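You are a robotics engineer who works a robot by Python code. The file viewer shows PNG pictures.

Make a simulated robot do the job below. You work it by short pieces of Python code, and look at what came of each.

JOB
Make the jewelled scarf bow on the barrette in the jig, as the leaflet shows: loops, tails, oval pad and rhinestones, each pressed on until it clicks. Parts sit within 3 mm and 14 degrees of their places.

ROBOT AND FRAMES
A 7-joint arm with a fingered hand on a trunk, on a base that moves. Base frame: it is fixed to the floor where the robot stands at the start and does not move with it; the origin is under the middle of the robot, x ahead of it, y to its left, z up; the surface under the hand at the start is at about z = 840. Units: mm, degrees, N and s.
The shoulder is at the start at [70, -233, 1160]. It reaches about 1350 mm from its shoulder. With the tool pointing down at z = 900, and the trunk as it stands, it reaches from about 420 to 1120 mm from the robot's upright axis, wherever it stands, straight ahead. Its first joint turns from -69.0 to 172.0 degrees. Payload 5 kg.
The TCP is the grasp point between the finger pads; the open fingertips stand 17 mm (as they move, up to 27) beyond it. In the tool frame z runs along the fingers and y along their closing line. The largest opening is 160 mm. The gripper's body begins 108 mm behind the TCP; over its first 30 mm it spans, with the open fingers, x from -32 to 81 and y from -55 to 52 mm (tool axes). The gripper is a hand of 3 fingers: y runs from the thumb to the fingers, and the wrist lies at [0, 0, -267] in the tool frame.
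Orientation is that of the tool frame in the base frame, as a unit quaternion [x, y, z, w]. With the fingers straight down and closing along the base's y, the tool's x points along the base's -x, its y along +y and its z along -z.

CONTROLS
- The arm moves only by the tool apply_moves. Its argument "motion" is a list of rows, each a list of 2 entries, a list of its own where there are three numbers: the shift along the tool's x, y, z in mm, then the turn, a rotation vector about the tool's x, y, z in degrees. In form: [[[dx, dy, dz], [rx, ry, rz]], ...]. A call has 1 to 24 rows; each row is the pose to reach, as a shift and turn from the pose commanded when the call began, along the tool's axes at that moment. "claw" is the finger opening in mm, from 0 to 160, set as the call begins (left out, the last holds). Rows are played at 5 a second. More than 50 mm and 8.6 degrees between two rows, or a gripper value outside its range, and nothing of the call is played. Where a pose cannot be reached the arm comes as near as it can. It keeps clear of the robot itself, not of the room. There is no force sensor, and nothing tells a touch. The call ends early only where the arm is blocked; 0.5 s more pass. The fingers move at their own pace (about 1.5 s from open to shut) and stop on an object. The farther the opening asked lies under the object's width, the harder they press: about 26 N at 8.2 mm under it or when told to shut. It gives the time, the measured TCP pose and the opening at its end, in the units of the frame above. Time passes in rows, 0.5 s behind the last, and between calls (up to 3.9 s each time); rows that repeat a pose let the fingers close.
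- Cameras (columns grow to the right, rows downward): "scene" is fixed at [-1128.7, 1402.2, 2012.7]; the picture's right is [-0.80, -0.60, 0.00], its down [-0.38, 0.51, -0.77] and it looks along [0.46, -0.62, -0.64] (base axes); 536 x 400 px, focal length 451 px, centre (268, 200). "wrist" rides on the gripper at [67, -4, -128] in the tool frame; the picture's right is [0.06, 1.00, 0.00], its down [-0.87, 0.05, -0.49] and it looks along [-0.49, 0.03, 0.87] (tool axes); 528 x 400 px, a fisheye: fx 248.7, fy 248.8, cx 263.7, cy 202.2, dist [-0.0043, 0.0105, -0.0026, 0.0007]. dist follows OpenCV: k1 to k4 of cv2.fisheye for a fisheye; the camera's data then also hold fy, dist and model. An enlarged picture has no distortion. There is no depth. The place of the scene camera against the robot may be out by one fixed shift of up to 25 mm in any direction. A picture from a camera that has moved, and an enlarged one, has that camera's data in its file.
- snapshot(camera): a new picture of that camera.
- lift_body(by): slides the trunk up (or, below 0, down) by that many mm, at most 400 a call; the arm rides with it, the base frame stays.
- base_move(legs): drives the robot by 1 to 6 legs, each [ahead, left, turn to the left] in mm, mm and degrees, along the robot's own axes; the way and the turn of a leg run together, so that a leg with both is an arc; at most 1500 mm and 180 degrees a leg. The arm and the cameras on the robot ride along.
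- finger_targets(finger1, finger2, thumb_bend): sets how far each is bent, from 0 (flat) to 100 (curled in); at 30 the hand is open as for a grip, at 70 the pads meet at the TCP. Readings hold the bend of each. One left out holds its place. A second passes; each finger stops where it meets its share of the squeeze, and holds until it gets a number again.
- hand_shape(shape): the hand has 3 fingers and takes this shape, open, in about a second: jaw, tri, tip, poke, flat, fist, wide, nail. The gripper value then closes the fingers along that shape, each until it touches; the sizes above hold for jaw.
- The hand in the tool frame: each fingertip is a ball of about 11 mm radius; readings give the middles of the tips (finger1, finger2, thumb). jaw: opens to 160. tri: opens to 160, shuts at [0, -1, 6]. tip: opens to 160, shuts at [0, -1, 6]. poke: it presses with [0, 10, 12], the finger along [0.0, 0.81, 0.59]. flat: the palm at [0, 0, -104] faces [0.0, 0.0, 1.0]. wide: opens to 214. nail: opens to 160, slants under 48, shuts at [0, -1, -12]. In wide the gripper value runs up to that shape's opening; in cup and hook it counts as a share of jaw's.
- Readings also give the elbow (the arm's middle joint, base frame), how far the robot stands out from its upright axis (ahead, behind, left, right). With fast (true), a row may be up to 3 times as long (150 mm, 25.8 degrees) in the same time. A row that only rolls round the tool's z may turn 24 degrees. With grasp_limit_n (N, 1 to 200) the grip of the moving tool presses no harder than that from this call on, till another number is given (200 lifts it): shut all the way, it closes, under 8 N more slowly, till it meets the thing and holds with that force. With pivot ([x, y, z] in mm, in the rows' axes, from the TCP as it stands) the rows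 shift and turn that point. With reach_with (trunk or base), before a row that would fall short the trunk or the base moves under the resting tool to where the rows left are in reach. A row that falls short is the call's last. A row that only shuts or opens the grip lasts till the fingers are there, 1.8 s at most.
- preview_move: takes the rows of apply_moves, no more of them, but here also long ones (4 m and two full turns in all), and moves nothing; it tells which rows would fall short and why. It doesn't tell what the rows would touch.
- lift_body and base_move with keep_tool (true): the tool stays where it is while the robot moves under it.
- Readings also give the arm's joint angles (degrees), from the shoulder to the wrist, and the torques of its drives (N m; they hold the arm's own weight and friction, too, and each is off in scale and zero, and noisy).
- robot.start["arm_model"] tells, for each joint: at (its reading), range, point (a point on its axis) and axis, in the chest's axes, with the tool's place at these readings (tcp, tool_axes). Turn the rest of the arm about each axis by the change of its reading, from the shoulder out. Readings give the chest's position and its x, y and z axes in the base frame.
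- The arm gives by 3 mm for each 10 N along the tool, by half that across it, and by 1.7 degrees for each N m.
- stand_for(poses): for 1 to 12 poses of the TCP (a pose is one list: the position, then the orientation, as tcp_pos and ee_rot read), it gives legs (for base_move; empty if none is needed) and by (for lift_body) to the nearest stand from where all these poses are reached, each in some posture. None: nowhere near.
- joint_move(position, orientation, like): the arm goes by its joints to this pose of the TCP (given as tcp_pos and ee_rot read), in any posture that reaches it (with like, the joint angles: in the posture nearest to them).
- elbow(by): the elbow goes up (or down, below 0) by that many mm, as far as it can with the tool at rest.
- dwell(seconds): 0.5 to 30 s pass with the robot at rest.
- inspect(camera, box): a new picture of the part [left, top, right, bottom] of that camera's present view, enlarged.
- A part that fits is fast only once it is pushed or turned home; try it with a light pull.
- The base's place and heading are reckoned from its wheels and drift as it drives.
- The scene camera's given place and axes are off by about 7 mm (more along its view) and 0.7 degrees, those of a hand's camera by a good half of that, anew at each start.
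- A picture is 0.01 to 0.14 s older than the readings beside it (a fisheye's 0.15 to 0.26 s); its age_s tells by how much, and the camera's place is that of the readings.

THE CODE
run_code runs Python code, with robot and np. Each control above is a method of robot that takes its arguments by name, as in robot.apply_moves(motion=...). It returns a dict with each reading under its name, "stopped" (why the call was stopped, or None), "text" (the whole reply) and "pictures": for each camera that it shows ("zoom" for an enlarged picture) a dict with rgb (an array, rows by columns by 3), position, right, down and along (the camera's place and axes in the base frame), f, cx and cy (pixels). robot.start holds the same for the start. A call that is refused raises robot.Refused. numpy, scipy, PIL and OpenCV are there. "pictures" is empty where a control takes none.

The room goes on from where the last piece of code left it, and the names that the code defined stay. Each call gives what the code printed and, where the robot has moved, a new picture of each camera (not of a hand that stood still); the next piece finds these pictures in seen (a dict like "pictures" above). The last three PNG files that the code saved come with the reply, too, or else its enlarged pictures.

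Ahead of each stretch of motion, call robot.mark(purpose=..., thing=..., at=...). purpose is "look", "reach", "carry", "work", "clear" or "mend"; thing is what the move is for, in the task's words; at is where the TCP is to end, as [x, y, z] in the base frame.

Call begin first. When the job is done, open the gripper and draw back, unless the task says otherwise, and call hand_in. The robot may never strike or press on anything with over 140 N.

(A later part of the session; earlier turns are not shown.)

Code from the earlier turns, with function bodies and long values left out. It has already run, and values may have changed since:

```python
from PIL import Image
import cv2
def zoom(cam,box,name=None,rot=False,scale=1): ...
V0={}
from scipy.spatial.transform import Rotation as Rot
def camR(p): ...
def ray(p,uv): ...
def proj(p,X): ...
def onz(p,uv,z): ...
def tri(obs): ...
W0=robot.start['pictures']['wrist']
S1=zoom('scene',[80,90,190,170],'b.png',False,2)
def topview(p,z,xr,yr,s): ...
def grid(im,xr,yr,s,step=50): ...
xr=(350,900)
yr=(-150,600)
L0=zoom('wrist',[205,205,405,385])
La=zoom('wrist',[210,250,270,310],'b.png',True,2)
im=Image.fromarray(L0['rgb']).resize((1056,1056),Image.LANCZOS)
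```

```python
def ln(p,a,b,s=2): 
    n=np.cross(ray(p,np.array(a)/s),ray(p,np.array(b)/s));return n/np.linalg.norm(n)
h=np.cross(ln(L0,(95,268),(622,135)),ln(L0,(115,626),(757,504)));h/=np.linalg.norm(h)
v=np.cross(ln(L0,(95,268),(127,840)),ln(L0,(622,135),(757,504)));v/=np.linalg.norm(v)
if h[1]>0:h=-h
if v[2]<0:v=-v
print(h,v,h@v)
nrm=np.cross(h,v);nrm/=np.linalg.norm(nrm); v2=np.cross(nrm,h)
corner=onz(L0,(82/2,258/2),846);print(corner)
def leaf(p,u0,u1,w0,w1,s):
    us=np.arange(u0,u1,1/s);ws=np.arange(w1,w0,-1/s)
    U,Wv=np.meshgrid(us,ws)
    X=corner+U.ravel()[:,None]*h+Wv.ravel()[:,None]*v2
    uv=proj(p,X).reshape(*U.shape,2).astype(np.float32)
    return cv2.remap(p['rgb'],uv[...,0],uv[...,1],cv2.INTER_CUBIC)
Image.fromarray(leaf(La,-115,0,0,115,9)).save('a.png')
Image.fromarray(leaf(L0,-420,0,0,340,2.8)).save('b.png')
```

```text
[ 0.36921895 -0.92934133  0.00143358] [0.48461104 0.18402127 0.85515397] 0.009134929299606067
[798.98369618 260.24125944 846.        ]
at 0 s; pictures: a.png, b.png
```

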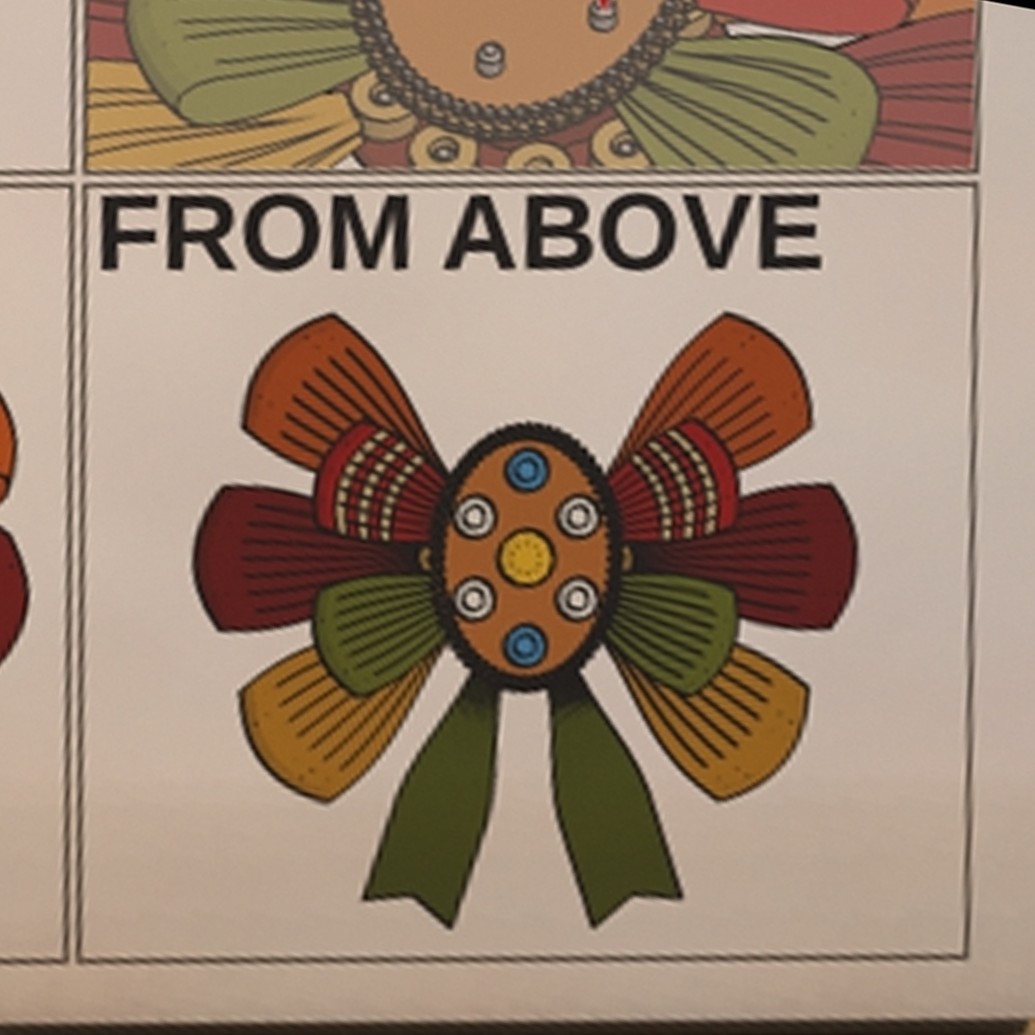

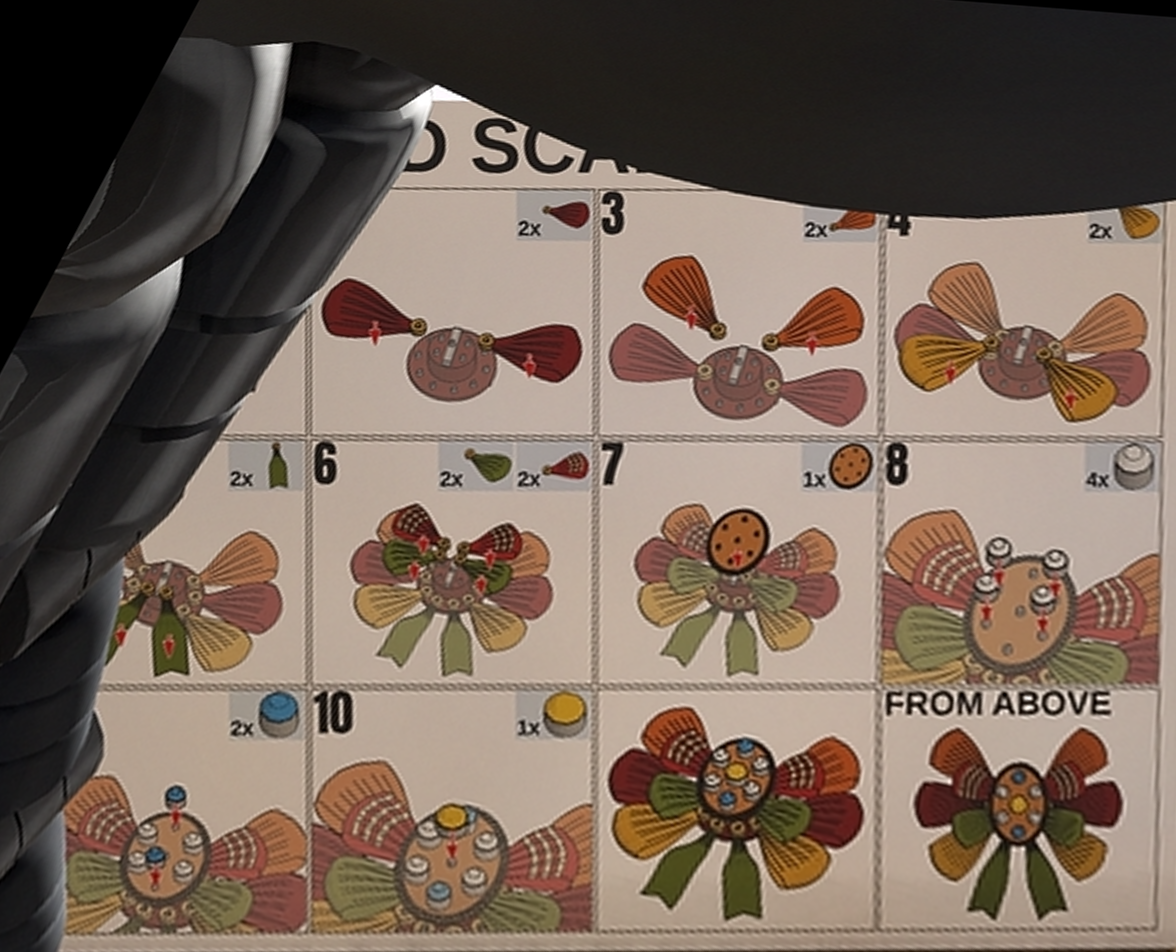

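```python
p=zoom('scene',[85,40,160,115],'a.png',False,2)
p=zoom('wrist',[370,145,490,265],'b.png',False,2)
p=zoom('wrist',[60,150,170,260],'c.png',False,2)
```

```text
at 0 s; pictures: a.png, b.png, c.png
```

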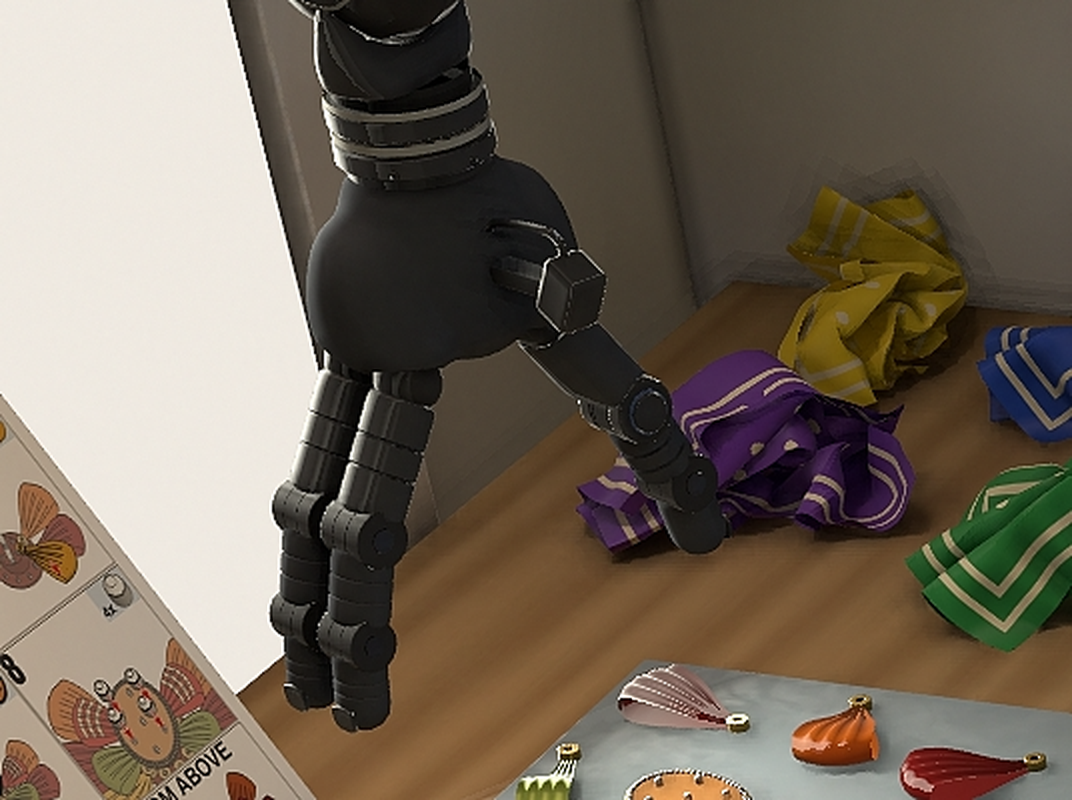

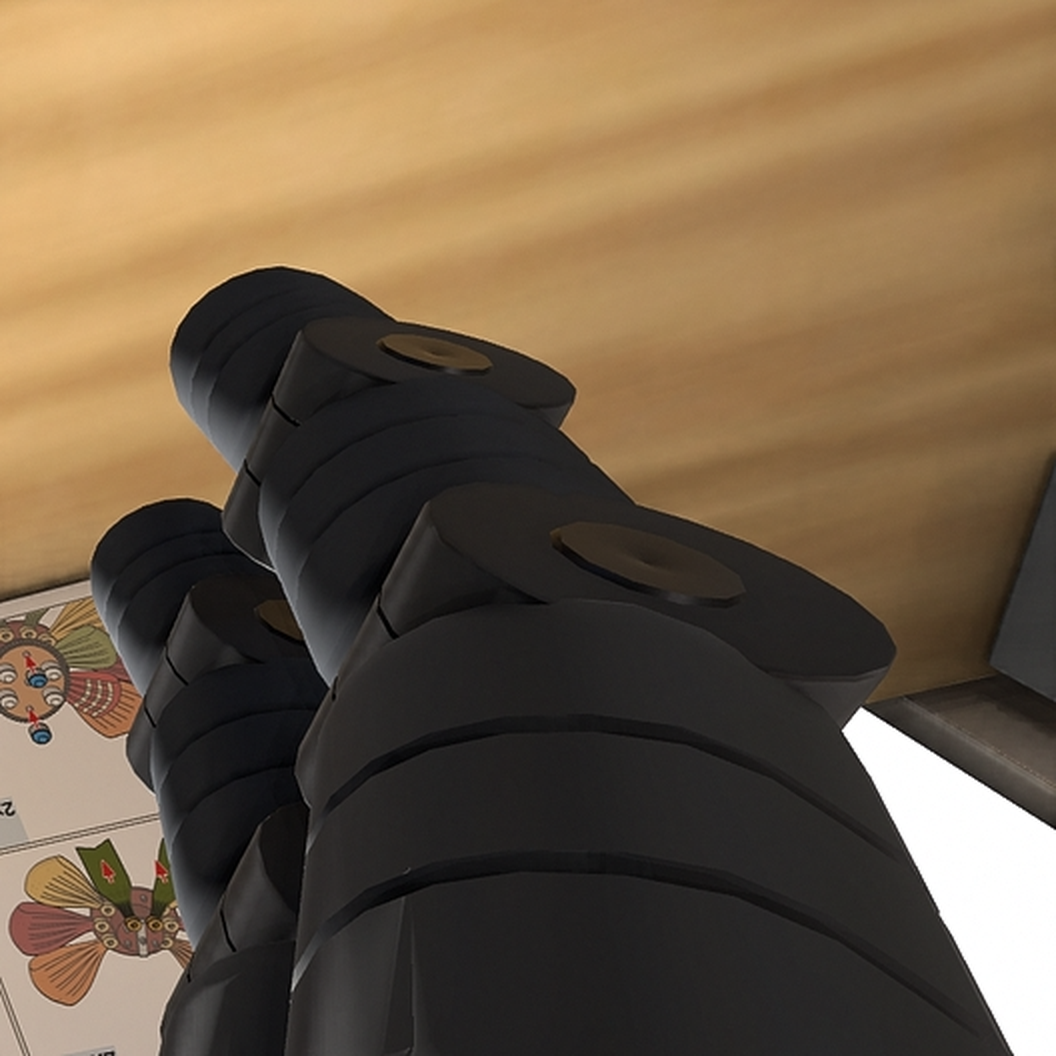

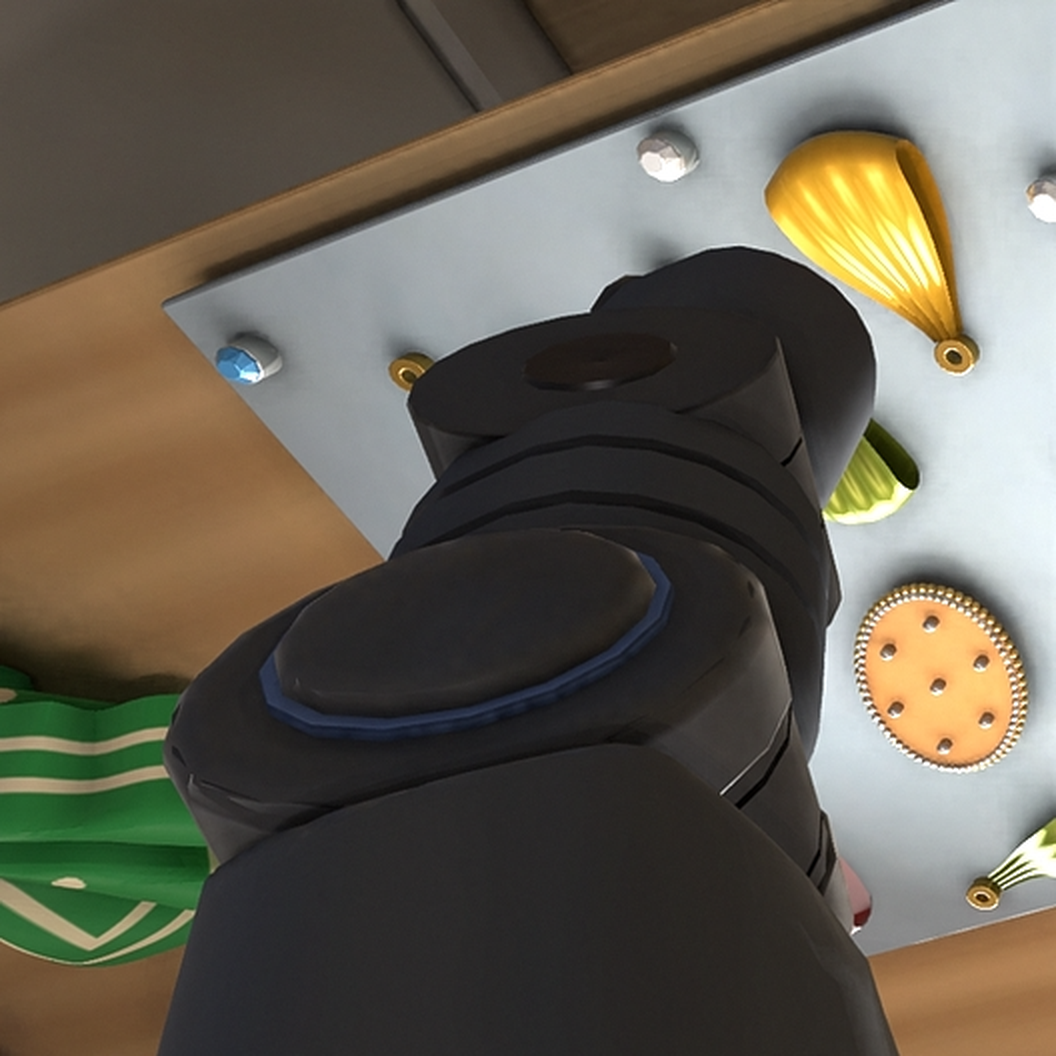

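```python
from scipy.spatial.transform import Slerp
def Rdown(psi):
    a=np.radians(psi);x=np.array([np.cos(a),np.sin(a),0]);z=np.array([0,0,-1.]);y=np.cross(z,x)
    return Rot.from_matrix(np.c_[x,y,z])
CMD=[np.array(robot.start['tcp_pos'],float),Rot.from_quat(robot.start['ee_rot'])]
LAST=robot.start
def torows(poses):
    p0,R0=CMD
    return [[[round(float(a),3) for a in R0.inv().apply(p-p0)],[round(float(a),3) for a in np.degrees((R0.inv()*R).as_rotvec())]] for p,R in poses]
def prev(poses):
    return robot.preview_move(motion=torows(poses))
def P(x,y,z,psi): return (np.array([x,y,z],float),Rdown(psi))
r=prev([P(540,200,1060,205),P(612,38,880,238),P(580,400,900,291)]);print(r['text'])
r=prev([P(790,66,880,188),P(620,280,900,111)]);print(r['text'])
poses=[list(p)+list(R.as_quat()) for p,R in [P(612,38,880,238),P(580,400,900,291),P(790,66,880,188),P(620,280,900,111),P(440,360,880,278),P(680,430,880,112),P(610,-55,870,200)]]
print(robot.stand_for(poses=poses)['text'])
```

```text
every row is in reach
fingertips at the last pose, as now bent (base frame): [[500.0, 356.0, 895.0], [489.0, 384.0, 895.0], [664.0, 435.0, 897.0]]
every row is in reach
fingertips at the last pose, as now bent (base frame): [[697.0, 328.0, 895.0], [708.0, 300.0, 895.0], [533.0, 249.0, 897.0]]
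legs: []
by: 0.0
at 0 s; pictures: scene, wrist
```

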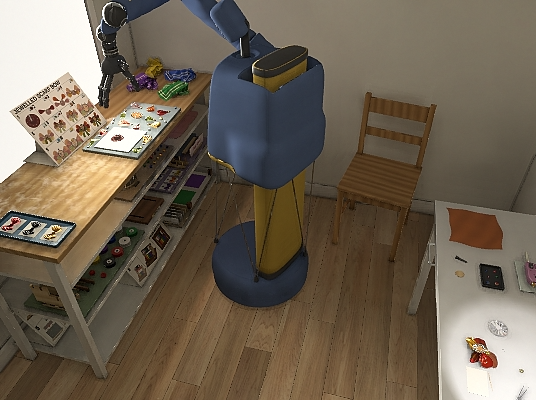

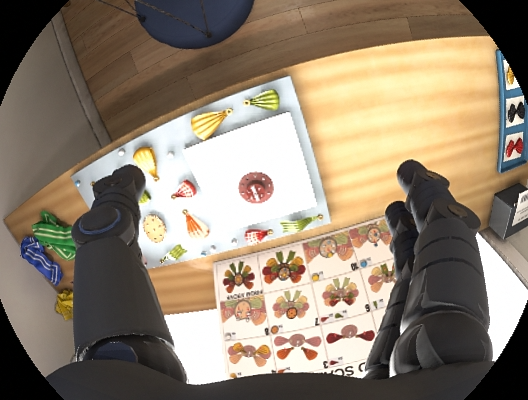

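```python
import time,datetime
def zat(X,half=44,cam='wrist',name=None,scale=2,W=None):
    W=W or CUR
    u,v=proj(W,X)[0]
    u=min(max(u,half),528-half);v=min(max(v,half),400-half)
    return zoom(cam,[int(round(u-half)),int(round(v-half)),int(round(u-half))+2*half,int(round(v-half))+2*half],name,False,scale)
CUR=W0
t=time.time()
VIEWS=[]
def survey(pts,half=44):
    d={'state':LAST,'W':CUR,'z':{}}
    for k,X in pts.items():
        u,v=proj(CUR,X)[0]
        if 15<u<513 and 15<v<385: d['z'][k]=zat(X,half)
    VIEWS.append(d);return d
PTS={'hub':(595,348,870),'pad':(705,130,860),'y1':(570,170,860),'p1':(630,210,860),'y2':(460,300,860),'t1':(665,460,860),'p2':(705,340,860),'w3':(745,255,860),'t2':(785,150,860),'b1':(600,-30,860)}
d=survey(PTS);print(time.time()-t,d['z'].keys())
```

```text
10.826253414154053 dict_keys(['hub', 'pad', 'y1', 'p1', 'y2', 't1', 'p2', 'w3', 't2', 'b1'])
at 0 s; pictures: 033_zoom.png, 034_zoom.png, 035_zoom.png
```

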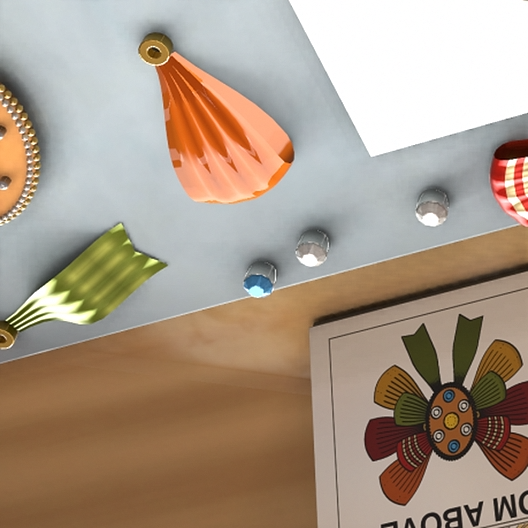

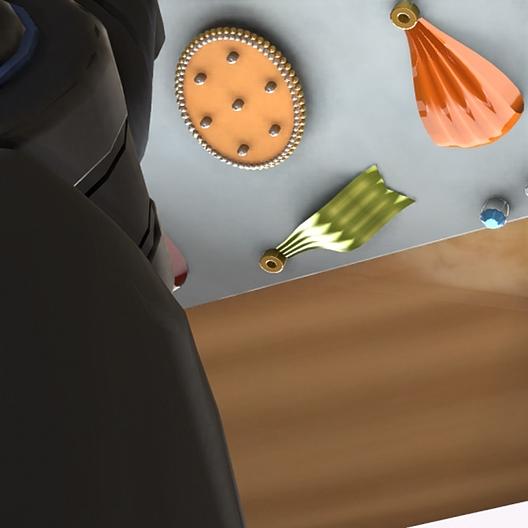

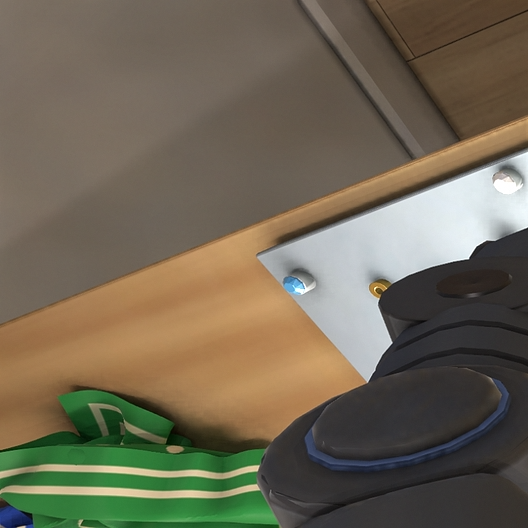

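```python
def mkpath(wps,blend=25.,v=42.,w=8.0,ease=True,minrows=1,vend=None):
    pts=[(CMD[0],CMD[1])]+list(wps)
    def lerp(a,b,t): return (a[0]+(b[0]-a[0])*t, a[1]*Rot.from_rotvec((a[1].inv()*b[1]).as_rotvec()*t))
    dense=[pts[0]];cur=pts[0]
    for i in range(1,len(pts)):
        a,b=pts[i-1],pts[i]
        if i<len(pts)-1:
            c=pts[i+1];la=np.linalg.norm(b[0]-a[0]);lc=np.linalg.norm(c[0]-b[0])
            bl=min(blend,0.5*la,0.5*lc)
            s=lerp(b,a,bl/max(la,1e-6));e=lerp(b,c,bl/max(lc,1e-6))
            dense+=[lerp(cur,s,t) for t in np.linspace(0,1,40)[1:]]
            dense+=[lerp(lerp(s,b,t),lerp(b,e,t),t) for t in np.linspace(0,1,20)[1:]];cur=e
        else: dense+=[lerp(cur,b,t) for t in np.linspace(0,1,40)[1:]]
    cost=[0]
    for a,b in zip(dense[:-1],dense[1:]):
        cost.append(cost[-1]+max(np.linalg.norm(b[0]-a[0])/v,np.degrees((a[1].inv()*b[1]).magnitude())/w,1e-9))
    cost=np.array(cost);T=cost[-1]
    n=max(minrows,int(np.ceil(T+(1.2 if ease and T>0.5 else 0))))
    wt=np.ones(n)
    if ease and n>=3: wt[0]=0.5;wt[-1]=0.35
    if ease and n>=5: wt[-2]=0.8
    while (wt/wt.sum()*T).max()>1.04:
        wt=np.insert(wt,len(wt)//2,1.)
    ss=np.cumsum(wt)/wt.sum()*T
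    out=[]
    for s in ss:
        j=min(max(np.searchsorted(cost,s),1),len(cost)-1)
        out.append(lerp(dense[j-1],dense[j],float(np.clip((s-cost[j-1])/(cost[j]-cost[j-1]),0,1))))
    return out
def pose(r=None):
    r=r or LAST
    return np.array(r['tcp_pos'],float),Rot.from_quat(r['ee_rot'])
def psi_of(R): x=R.apply([1,0,0]);return np.degrees(np.arctan2(x[1],x[0]))
def report(r):
    p,R=pose(r)
    print('t',r['time'],'tcp',p,'psi %.1f'%psi_of(R),'err',np.round(p-CMD[0],1),'rot err',np.round(np.degrees((CMD[1].inv()*R).as_rotvec()),2),'w',r['gripper_width'],'stop',r['stopped'])
    print('  tips',r['fingertips'],'bend',r['bend']);print('  q',r['joint angles'],'tq',r['joint torques'])
def play(poses,quiet=False,**kw):
    global LAST,CUR
    for i in range(0,len(poses),24):
        ch=poses[i:i+24]
        r=robot.apply_moves(motion=torows(ch),**kw);kw.pop('claw',None)
        CMD[0],CMD[1]=ch[-1][0].copy(),ch[-1][1];LAST=r
        if 'wrist' in r['pictures']: CUR=r['pictures']['wrist']
        if r['stopped']: print('STOPPED',r['text']);break
    if not quiet: report(r)
    return r
def go(wps,claw=None,lim=None,quiet=False,**k):
    kw={}
    if claw is not None: kw['claw']=claw
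    if lim is not None: kw['grasp_limit_n']=lim
    return play(mkpath(wps,**k),quiet=quiet,**kw)
robot.mark(purpose='reach',thing='dark red loop',at=[612,38,880])
r=go([P(540,215,1030,210)])
print(r['text'])
PTS.update({'dr2':(605,25,865),'dr1':(770,62,865),'o2':(690,35,865)})
d=survey(PTS);print(d['z'].keys())
def show(ps,name,cols=2,scale=1):
    ims=[p['rgb'] if isinstance(p,dict) else p for p in ps]
    h=max(i.shape[0] for i in ims);w=max(i.shape[1] for i in ims)
    rows=(len(ims)+cols-1)//cols
    o=np.zeros((h*rows,w*cols,3),np.uint8)
    for k,i in enumerate(ims): o[(k//cols)*h:(k//cols)*h+i.shape[0],(k%cols)*w:(k%cols)*w+i.shape[1]]=i
    im=Image.fromarray(o)
    if scale!=1: im=im.resize((int(im.width*scale),int(im.height*scale)),Image.LANCZOS)
    im.save(name)
show([d['z'][k] for k in ['hub','pad','y1','dr2']],'a.png')
show([d['z'][k] for k in ['p2','t2','dr1','t1']],'b.png')
```

```text
t 2.4 tcp [ 539.   218.9 1032.4] psi -150.1 err [-1.   3.9  2.4] rot err [-0.22 -0.06  0.09] w 159.9 stop None
  tips [[14.7, 90.4, 5.9], [-14.5, 90.1, 5.4], [-0.2, -92.5, 4.7]] bend [30.0, 30.0, 30.0]
  q [129.5, 0.9, -102.0, 109.7, -64.8, 33.0, 82.1] tq [38.79, 8.44, 14.01, -10.59, -0.38, 0.14, 0.18]
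time: 2.4
tcp_pos: [539.0, 218.9, 1032.4]
ee_rot: [-0.258, 0.966, 0.002, 0.0]
gripper_width: 159.9
shape: jaw
bend: [30.0, 30.0, 30.0]
fingertips: [[14.7, 90.4, 5.9], [-14.5, 90.1, 5.4], [-0.2, -92.5, 4.7]]
joint angles: [129.5, 0.9, -102.0, 109.7, -64.8, 33.0, 82.1]
joint torques: [38.79, 8.44, 14.01, -10.59, -0.38, 0.14, 0.18]
elbow: [506.6, -206.7, 1509.5]
joints allow a turn about the tool's z of: [90.0, -270.0]
trunk travel left (down, up): [-550.0, 390.0]
robot x, y, heading: [-0.2, -2.7, -0.2]
stands out: [604.0, 280.0, 320.0, 308.0]
chest position: [4.1, -0.7, 1158.9]
chest axes: [[1.0, -0.0001, -0.0039], [0.0001, 1.0, 0.001], [0.0039, -0.001, 1.0]]
dict_keys(['hub', 'pad', 'y1', 'p1', 'y2', 't1', 'p2', 'w3', 't2', 'b1', 'dr2', 'dr1', 'o2'])
at 2 s; pictures: scene, wrist, a.png, b.png
```

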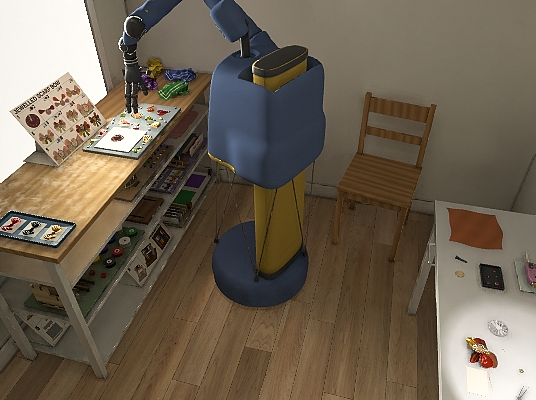

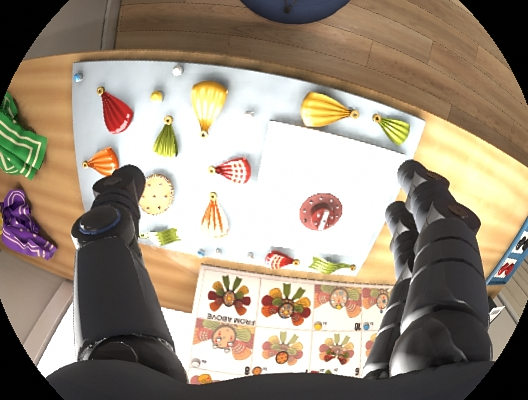

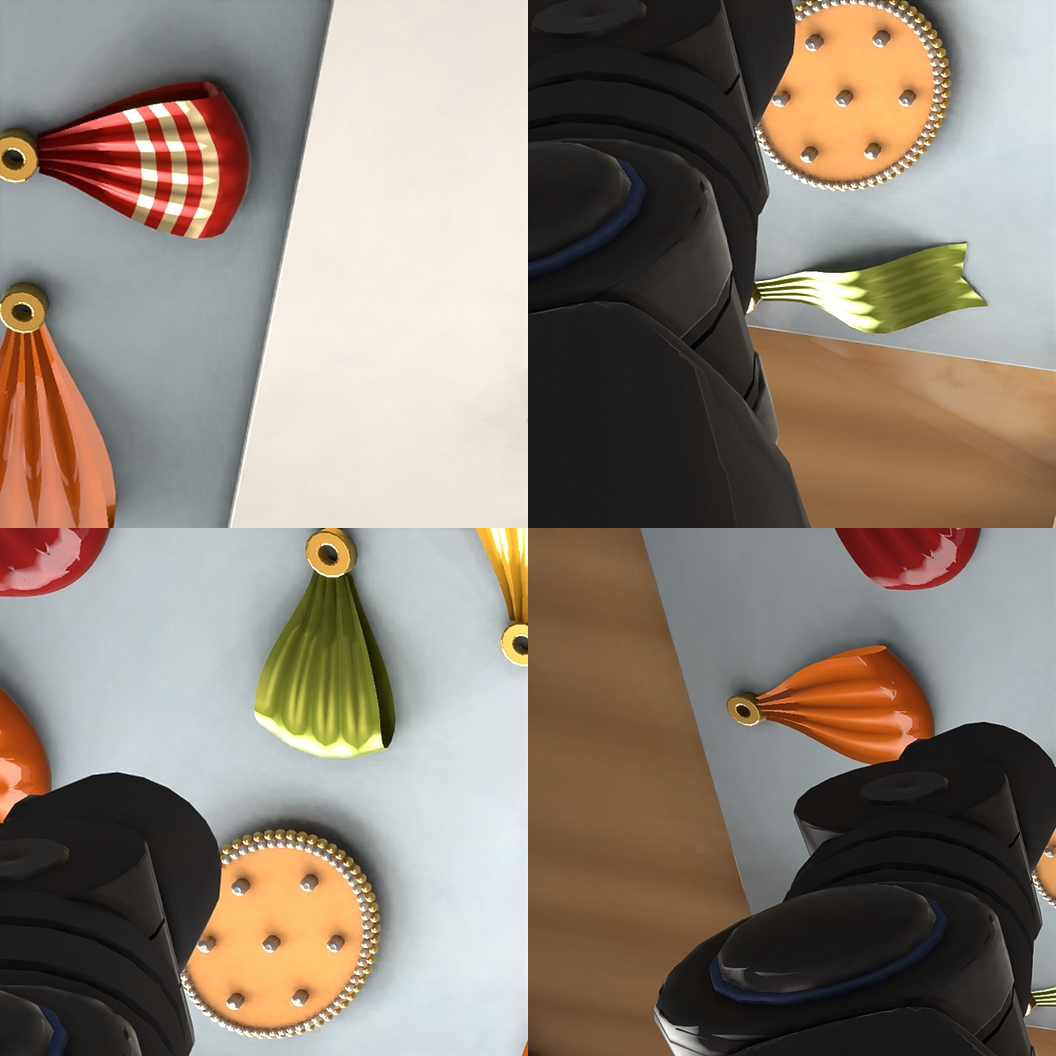

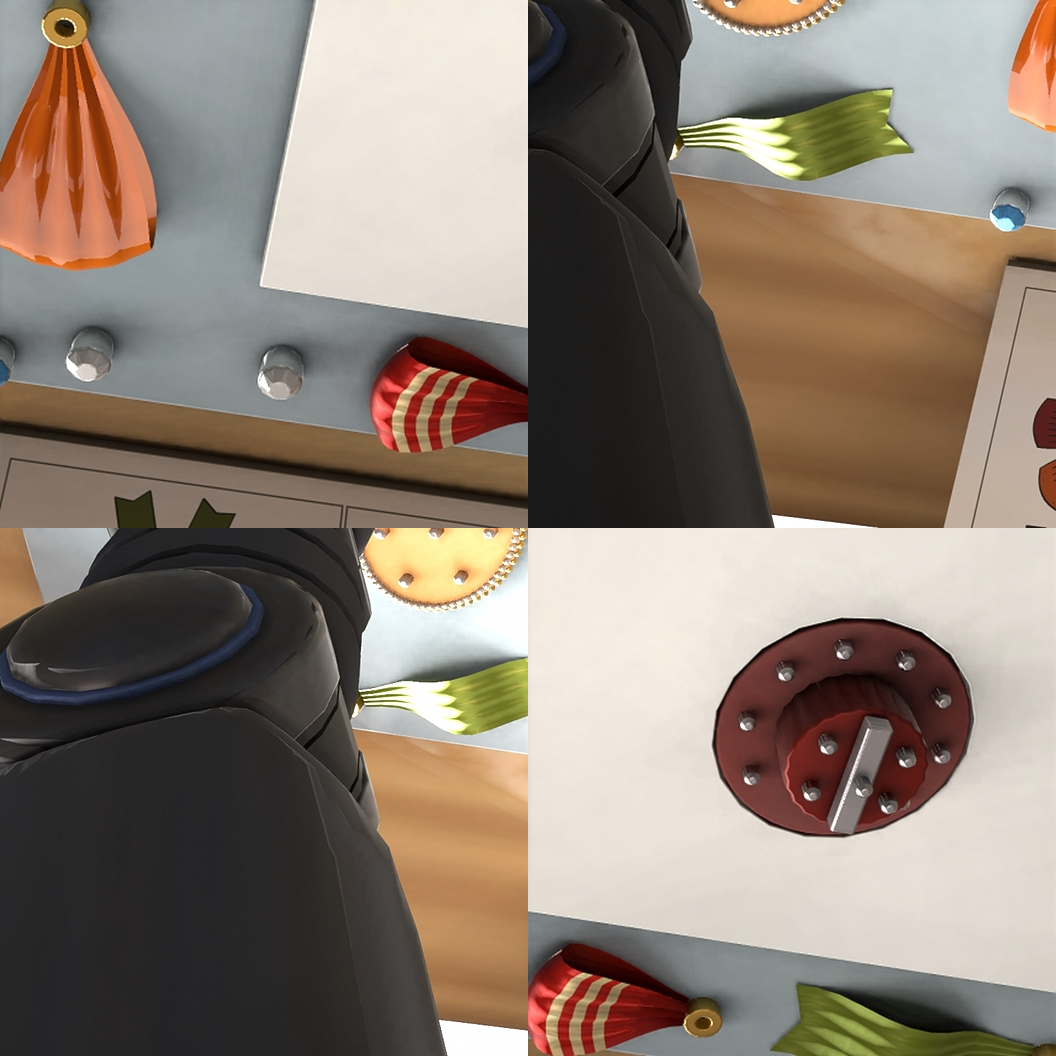

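```python
print(r['pictures'].keys())
def snap():
    global LAST,CUR
    r=robot.snapshot(camera='wrist');CUR=r['pictures']['wrist']
    if 'tcp_pos' in r: LAST=r
    return r
r=snap();print(r['text']);print({a:b for a,b in CUR.items() if a!='rgb'})
VIEWS.pop()
d=survey(PTS);print(d['z'].keys())
show([d['z'][k] for k in ['hub','pad','y1','dr2']],'a.png')
show([d['z'][k] for k in ['p2','y2','b1','t1']],'b.png')
d=VIEWS[0]
show([d['z'][k] for k in ['hub','pad','y1','y2']],'c.png')
```

```text
dict_keys([])
taken
{'position': array([ 483. ,  181.7, 1161.1]), 'right': array([-0.5513,  0.8343,  0.0028]), 'down': array([0.7264, 0.4784, 0.4934]), 'along': array([ 0.4104,  0.2741, -0.8698]), 'f': 248.7, 'cx': 263.7, 'cy': 202.2, 'fy': 248.8, 'dist': array([-0.0043,  0.0105, -0.0026,  0.0007]), 'model': 'fisheye', 'age_s': 0.175}
dict_keys(['hub', 'pad', 'y1', 'p1', 'y2', 't1', 'p2', 'w3', 't2', 'b1', 'dr2', 'dr1', 'o2'])
at 2 s; pictures: a.png, b.png, c.png
```

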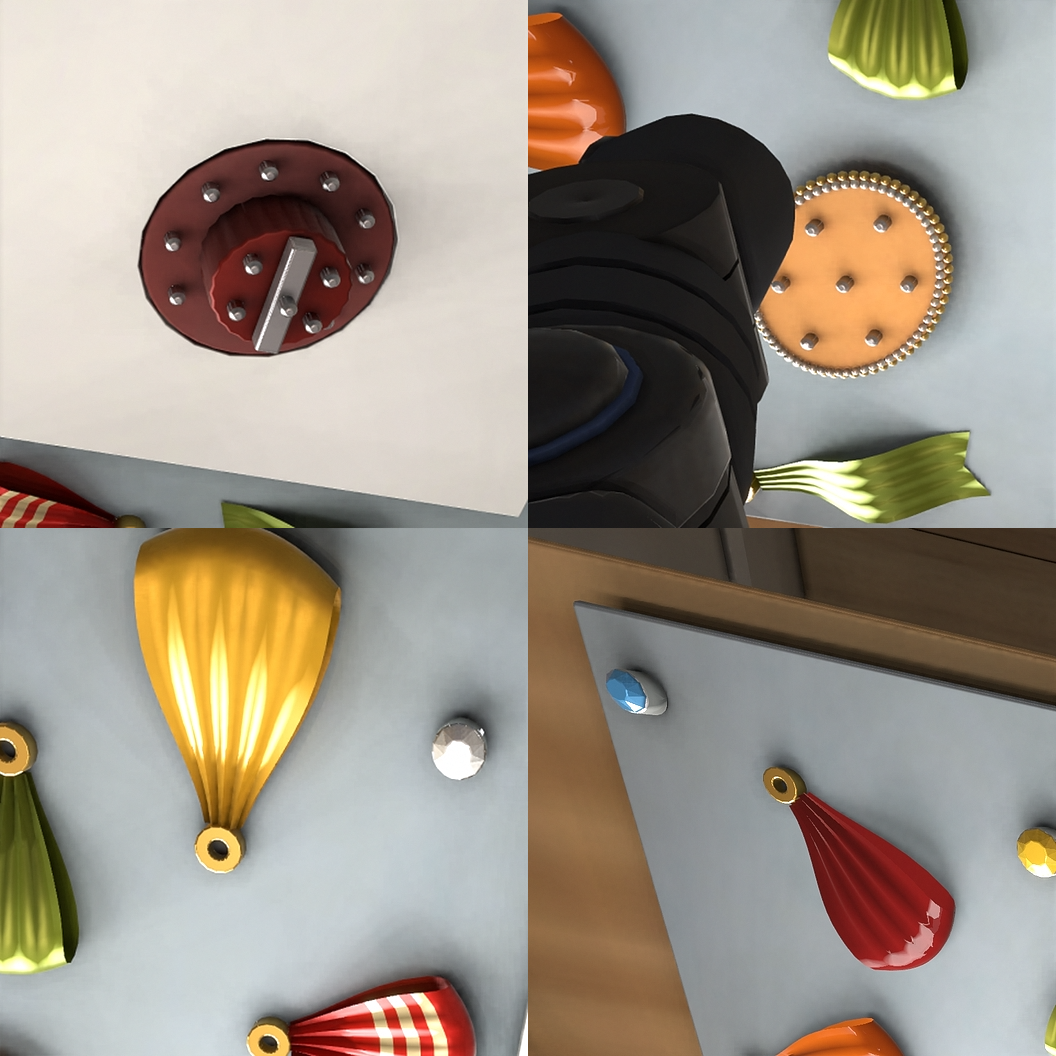

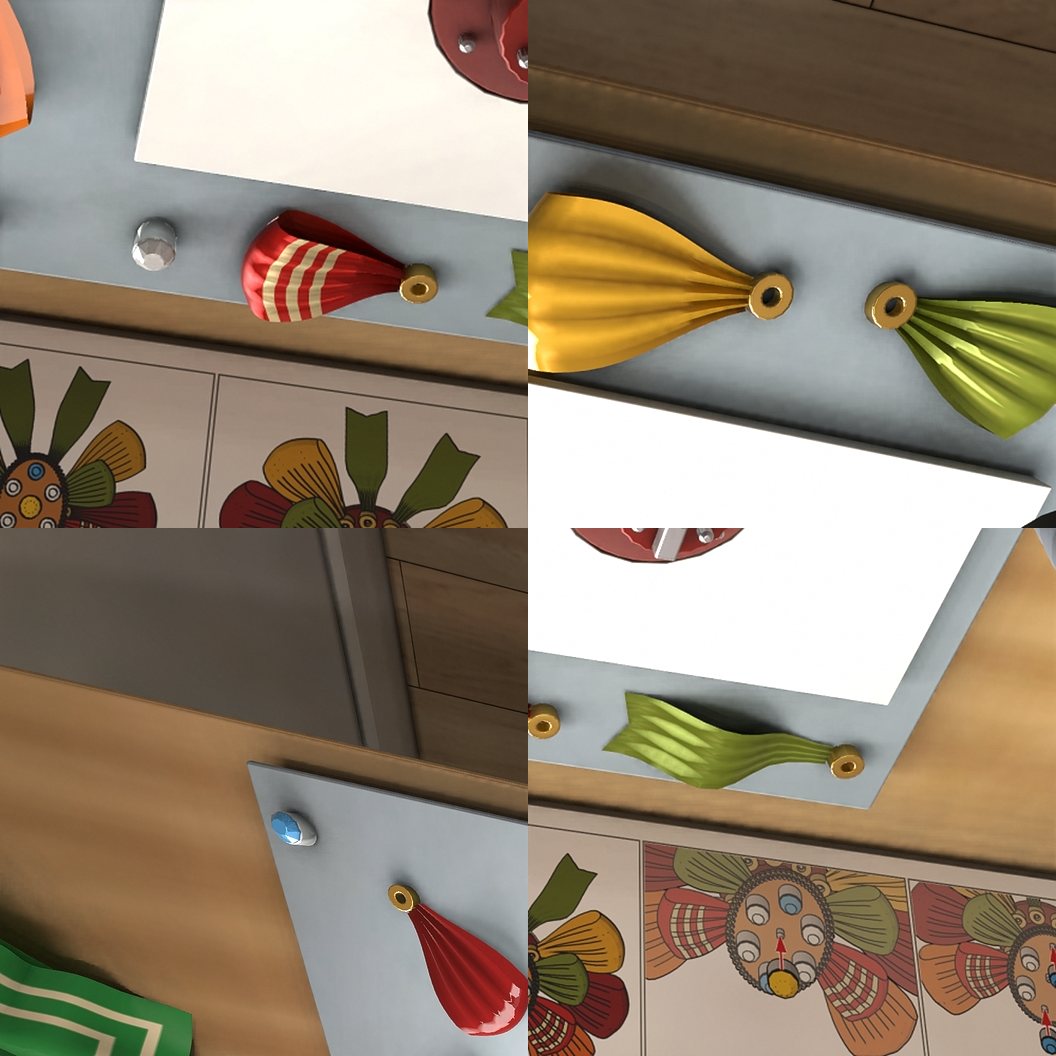

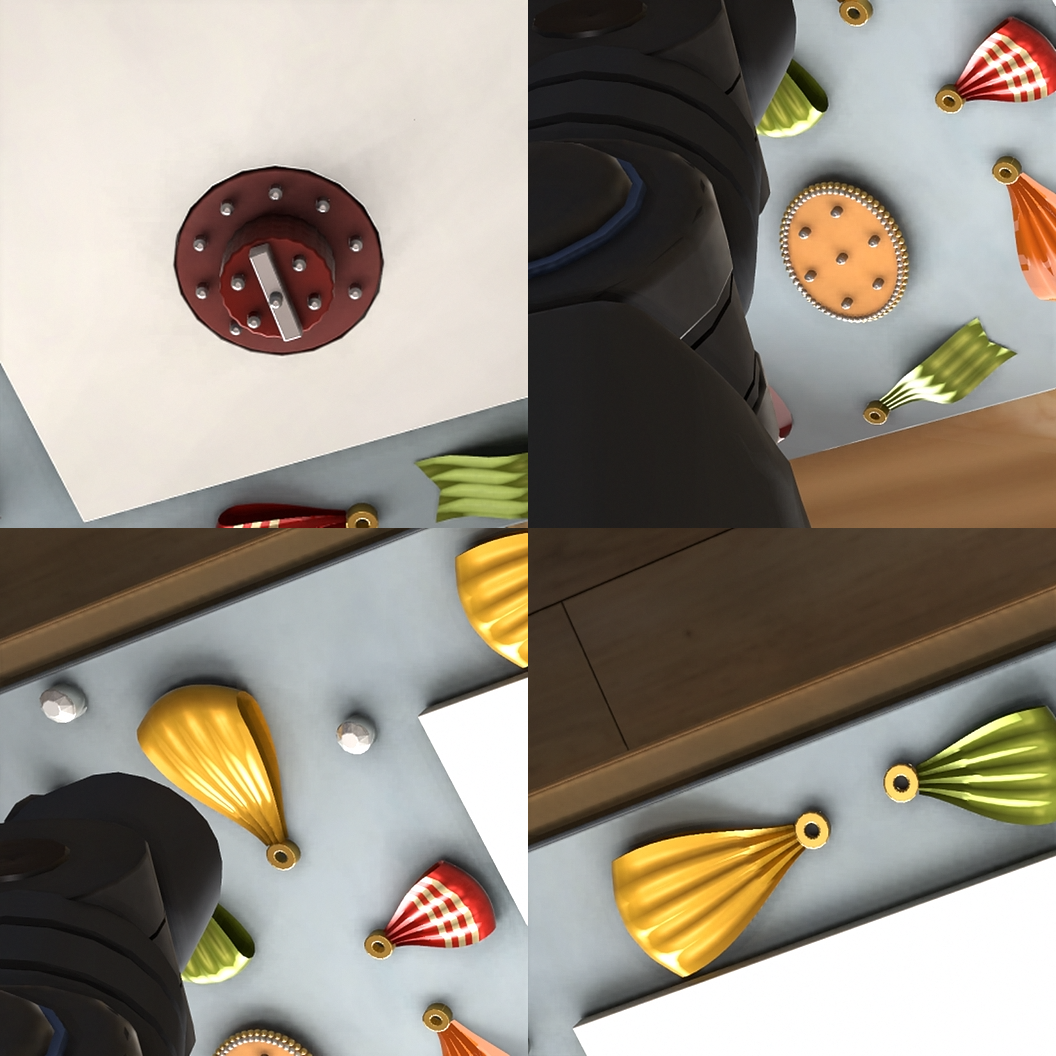

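```python
A=VIEWS[0]['z'];B=VIEWS[1]['z']
OBS={
'oR':[(A['hub'],(235,329)),(B['hub'],(176,297))],
'dR':[(A['hub'],(201,293)),(B['hub'],(172,243))],
'yR':[(A['hub'],(199,245)),(B['hub'],(210,194))],
'tR':[(A['hub'],(226,209)),(B['hub'],(269,172))],
'tL':[(A['hub'],(275,194)),(B['hub'],(331,183))],
'yL':[(A['hub'],(323,206)),(B['hub'],(367,221))],
'dL':[(A['hub'],(355,245)),(B['hub'],(366,275))],
'gR':[(A['hub'],(237,284)),(B['hub'],(252,266))],
'pR':[(A['hub'],(253,322)),(B['hub'],(236,312))],
'gL':[(A['hub'],(299,265)),(B['hub'],(331,280))],
'pL':[(A['hub'],(314,303)),(B['hub'],(313,325))],
'c':[(A['hub'],(275,301)),(B['hub'],(288,308))],
'eY1':[(A['y1'],(282,856-528)),(B['y1'],(218,850-528))],
'eP1':[(A['y1'],(378,947-528)),(B['y1'],(268,1042-528))],
'eY2':[(A['y2'],(813-528,830-528)),(B['y2'],(772-528,296))],
'eG1':[(A['y2'],(902-528,783-528)),(B['y2'],(894-528,306))],
'jig1':[(A['hub'],(85,521)),(B['p2'],(135,160))],
'jig2':[(V0['C'],(868/2,389/2)),(B['t1'],(887-528,704-528))],
'tray1':[(V0['C'],(1007/2,547/2)),(B['t1'],(868-528,808-528))],
'tray2':[(A['b1'],(257,255)),(B['b1'],(248,763-528))],
'eT1':[(V0['C'],(903/2,502/2)),(B['t1'],(847-528,766-528))],
'eP2':[(V0['C'],(429/2,640/2)),(B['p2'],(419,289))],
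'padc':[(A['pad'],(841-528,259)),(B['pad'],(843-528,285))],
'w1':[(A['y1'],(354,737-528)),(B['y1'],(459,752-528))],
}
for k,o in OBS.items():
    X,e=tri(o);print(k,np.round(X,1),np.round(e,2))
```

```text
oR [613.2 338.8 873. ] [1.29 1.29]
dR [601.3 328.  873. ] [1.41 1.41]
yR [585.2 327.1 873.1] [1.41 1.41]
tR [572.6 334.7 873.8] [1.52 1.52]
tL [566.7 348.8 874.4] [1.59 1.59]
yL [569.7 363.  874.6] [1.44 1.44]
dL [581.5 373.2 874.8] [1.47 1.47]
gR [589.2 339.4 889.4] [1.34 1.34]
pR [601.4 344.5 889.5] [1.33 1.33]
gL [581.6 356.9 890.2] [1.3 1.3]
pL [593.8 362.  890.1] [1.23 1.23]
c [591.3 350.6 894.9] [1.2 1.2]
eY1 [588.2 160.4 858.5] [1.43 1.43]
eP1 [624.8 192.9 859.9] [1.49 1.49]
eY2 [459.1 301.1 866.1] [2.19 2.19]
eG1 [443.8 328.4 866.7] [2.15 2.15]
jig1 [694.4 290.6 866.3] [0.84 0.84]
jig2 [619.2 465.2 871.8] [1.46 1.46]
tray1 [661.6 503.9 861.7] [1.1 1.1]
tray2 [592.3 -78.1 844.8] [2.36 2.36]
eT1 [648.2 478.3 867.1] [1.27 1.27]
eP2 [690.7 384.2 865.1] [1.12 1.12]
padc [706.7 137.1 861.8] [0.76 0.76]
w1 [536.7 196.4 865.2] [1.7 1.7]
at 2 s; pictures: none, as the robot has not moved
```

```python
from scipy.optimize import least_squares
CAL=np.zeros(6)  # rotvec(deg), shift(mm) in camera axes
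def fix(p,cal=None,extra=None):
    cal=CAL if cal is None else cal
    R=camR(p);q=dict(p)
    pos=p['position']+R@cal[3:];R=R@Rot.from_rotvec(np.radians(cal[:3])).as_matrix()
    if extra is not None:
        pos=pos+extra[3:];R=Rot.from_rotvec(np.radians(extra[:3])).as_matrix()@R
    u,_,vt=np.linalg.svd(R);R=u@vt
    q['position']=pos;q['right'],q['down'],q['along']=R.T
    return q
def vkey(p): return tuple(np.round(p['position'],1))
def grp(k):
    if k in('oR','dR','yR','tR','tL','yL','dL','oL'):return 'low'
    if k in('gR','pR','gL','pL'):return 'up'
    if k[0]=='e':return 'eye'
    if k.startswith('jig'):return 'jig'
    if k.startswith('tray'):return 'tray'
    return k
def BA(OBS,sp=0.3,sr=0.05,verbose=True,extra_res=None):
    keys=list(OBS);groups=sorted(set(grp(k) for k in keys));vs=sorted(set(vkey(p) for o in OBS.values() for p,_ in o))
    X0={k:(tri([(fix(p),uv) for p,uv in o])[0] if len(o)>1 else onz(fix(o[0][0]),o[0][1],862)) for k,o in OBS.items()}
    x0=np.r_[CAL,np.zeros(6*len(vs)),[np.mean([X0[k][2] for k in keys if grp(k)==g]) for g in groups],np.concatenate([X0[k][:2] for k in keys])]
    def unpack(x):
        cal=x[:6];ex={v:x[6+6*i:12+6*i] for i,v in enumerate(vs)};o=6+6*len(vs)
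        z=dict(zip(groups,x[o:o+len(groups)]));o+=len(groups)
        return cal,ex,z,{k:np.r_[x[o+2*i:o+2*i+2],z[grp(k)]] for i,k in enumerate(keys)}
    def res(x,split=False):
        cal,ex,z,X=unpack(x);r=[];cache={}
        for k in keys:
            for p,uv in OBS[k]:
                if id(p) not in cache: cache[id(p)]=fix(p,cal,ex[vkey(p)])
                r.append((proj(cache[id(p)],X[k])[0]-uv)/1.0)
        if split:return np.array(r)
        r=list(np.concatenate(r))+list(cal[:3]/0.4)+list(cal[3:]/4)
        for v in vs:r+=list(ex[v][:3]/sr)+list(ex[v][3:]/sp)
        if extra_res: r+=list(extra_res(cal,X))
        return np.array(r)
    s=least_squares(res,x0,loss='soft_l1',f_scale=2)
    cal,ex,z,X=unpack(s.x);cov=np.linalg.pinv(s.jac.T@s.jac);sd=np.sqrt(np.diag(cov))
    if verbose:
        print('cal',np.round(cal,2),'sd',np.round(sd[:6],2),'rms',np.sqrt((res(s.x,True)**2).mean()))
        o=6+6*len(vs);print({g:(round(z[g],1),round(sd[o+i],1)) for i,g in enumerate(groups)})
        for v in vs:print(v,np.round(ex[v],2))
    return cal,ex,z,X
cal,ex,Z,X=BA(OBS)
for k in X:print(k,np.round(X[k],1))
```

```text
cal [-0.09 -0.61 -0.03 -3.02  3.08  1.69] sd [0.14 0.22 0.33 2.59 3.26 3.86] rms 0.2447453730748937
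{'c': (np.float64(899.9), np.float64(4.8)), 'eye': (np.float64(870.6), np.float64(4.8)), 'jig': (np.float64(874.9), np.float64(4.9)), 'low': (np.float64(879.3), np.float64(4.8)), 'padc': (np.float64(876.7), np.float64(5.0)), 'tray': (np.float64(864.9), np.float64(5.0)), 'up': (np.float64(894.9), np.float64(4.8)), 'w1': (np.float64(874.2), np.float64(4.9))}
(np.float64(399.3), np.float64(352.4), np.float64(1262.7)) [-0.02 -0.01  0.02 -0.02 -0.04  0.06]
(np.float64(483.0), np.float64(181.7), np.float64(1161.1)) [ 0.01  0.01 -0.02  0.02  0.04 -0.06]
oR [616.1 331.5 879.3]
dR [604.3 321.1 879.3]
yR [588.6 320.2 879.3]
tR [576.5 327.9 879.3]
tL [570.8 341.9 879.3]
yL [573.9 355.9 879.3]
dL [585.6 366.  879.3]
gR [592.7 332.4 894.9]
pR [604.6 337.5 894.9]
gL [585.6 349.9 894.9]
pL [597.5 354.8 894.9]
c [594.9 343.7 899.9]
eY1 [589.1 157.7 870.6]
eP1 [625.2 188.8 870.6]
eY2 [464.8 295.5 870.6]
eG1 [449.9 322.5 870.6]
jig1 [694.5 283.8 874.9]
jig2 [623.6 456.9 874.9]
tray1 [665.8 494.9 864.9]
tray2 [589.6 -68.  864.9]
eT1 [652.2 469.5 870.6]
eP2 [693.  376.1 870.6]
padc [702.1 135.4 876.7]
w1 [540.  192.5 874.2]
at 2 s; pictures: none, as the robot has not moved
```

```python
def tipsW(r=None):
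    r=r or LAST;p,R=pose(r);return [p+R.apply(t) for t in r['fingertips']]
TZ=[zat(t,30) for t in tipsW()]
ims=[]
for p,t in zip(TZ,tipsW()):
    im=p['rgb'].copy();d=t-p['position'];D=np.linalg.norm(d);d/=D
    a=np.cross(d,[1,0,0]);a/=np.linalg.norm(a);b=np.cross(d,a);s=11/D
    c=[p['position']+100*(d*np.sqrt(1-s*s)+s*(a*np.cos(u)+b*np.sin(u))) for u in np.linspace(0,6.283,60)]
    for u,v in proj(p,c):cv2.circle(im,(int(u),int(v)),1,(255,0,0),-1)
    ims.append(im)
show(ims,'a.png')
```

```text
at 2 s; pictures: a.png
```

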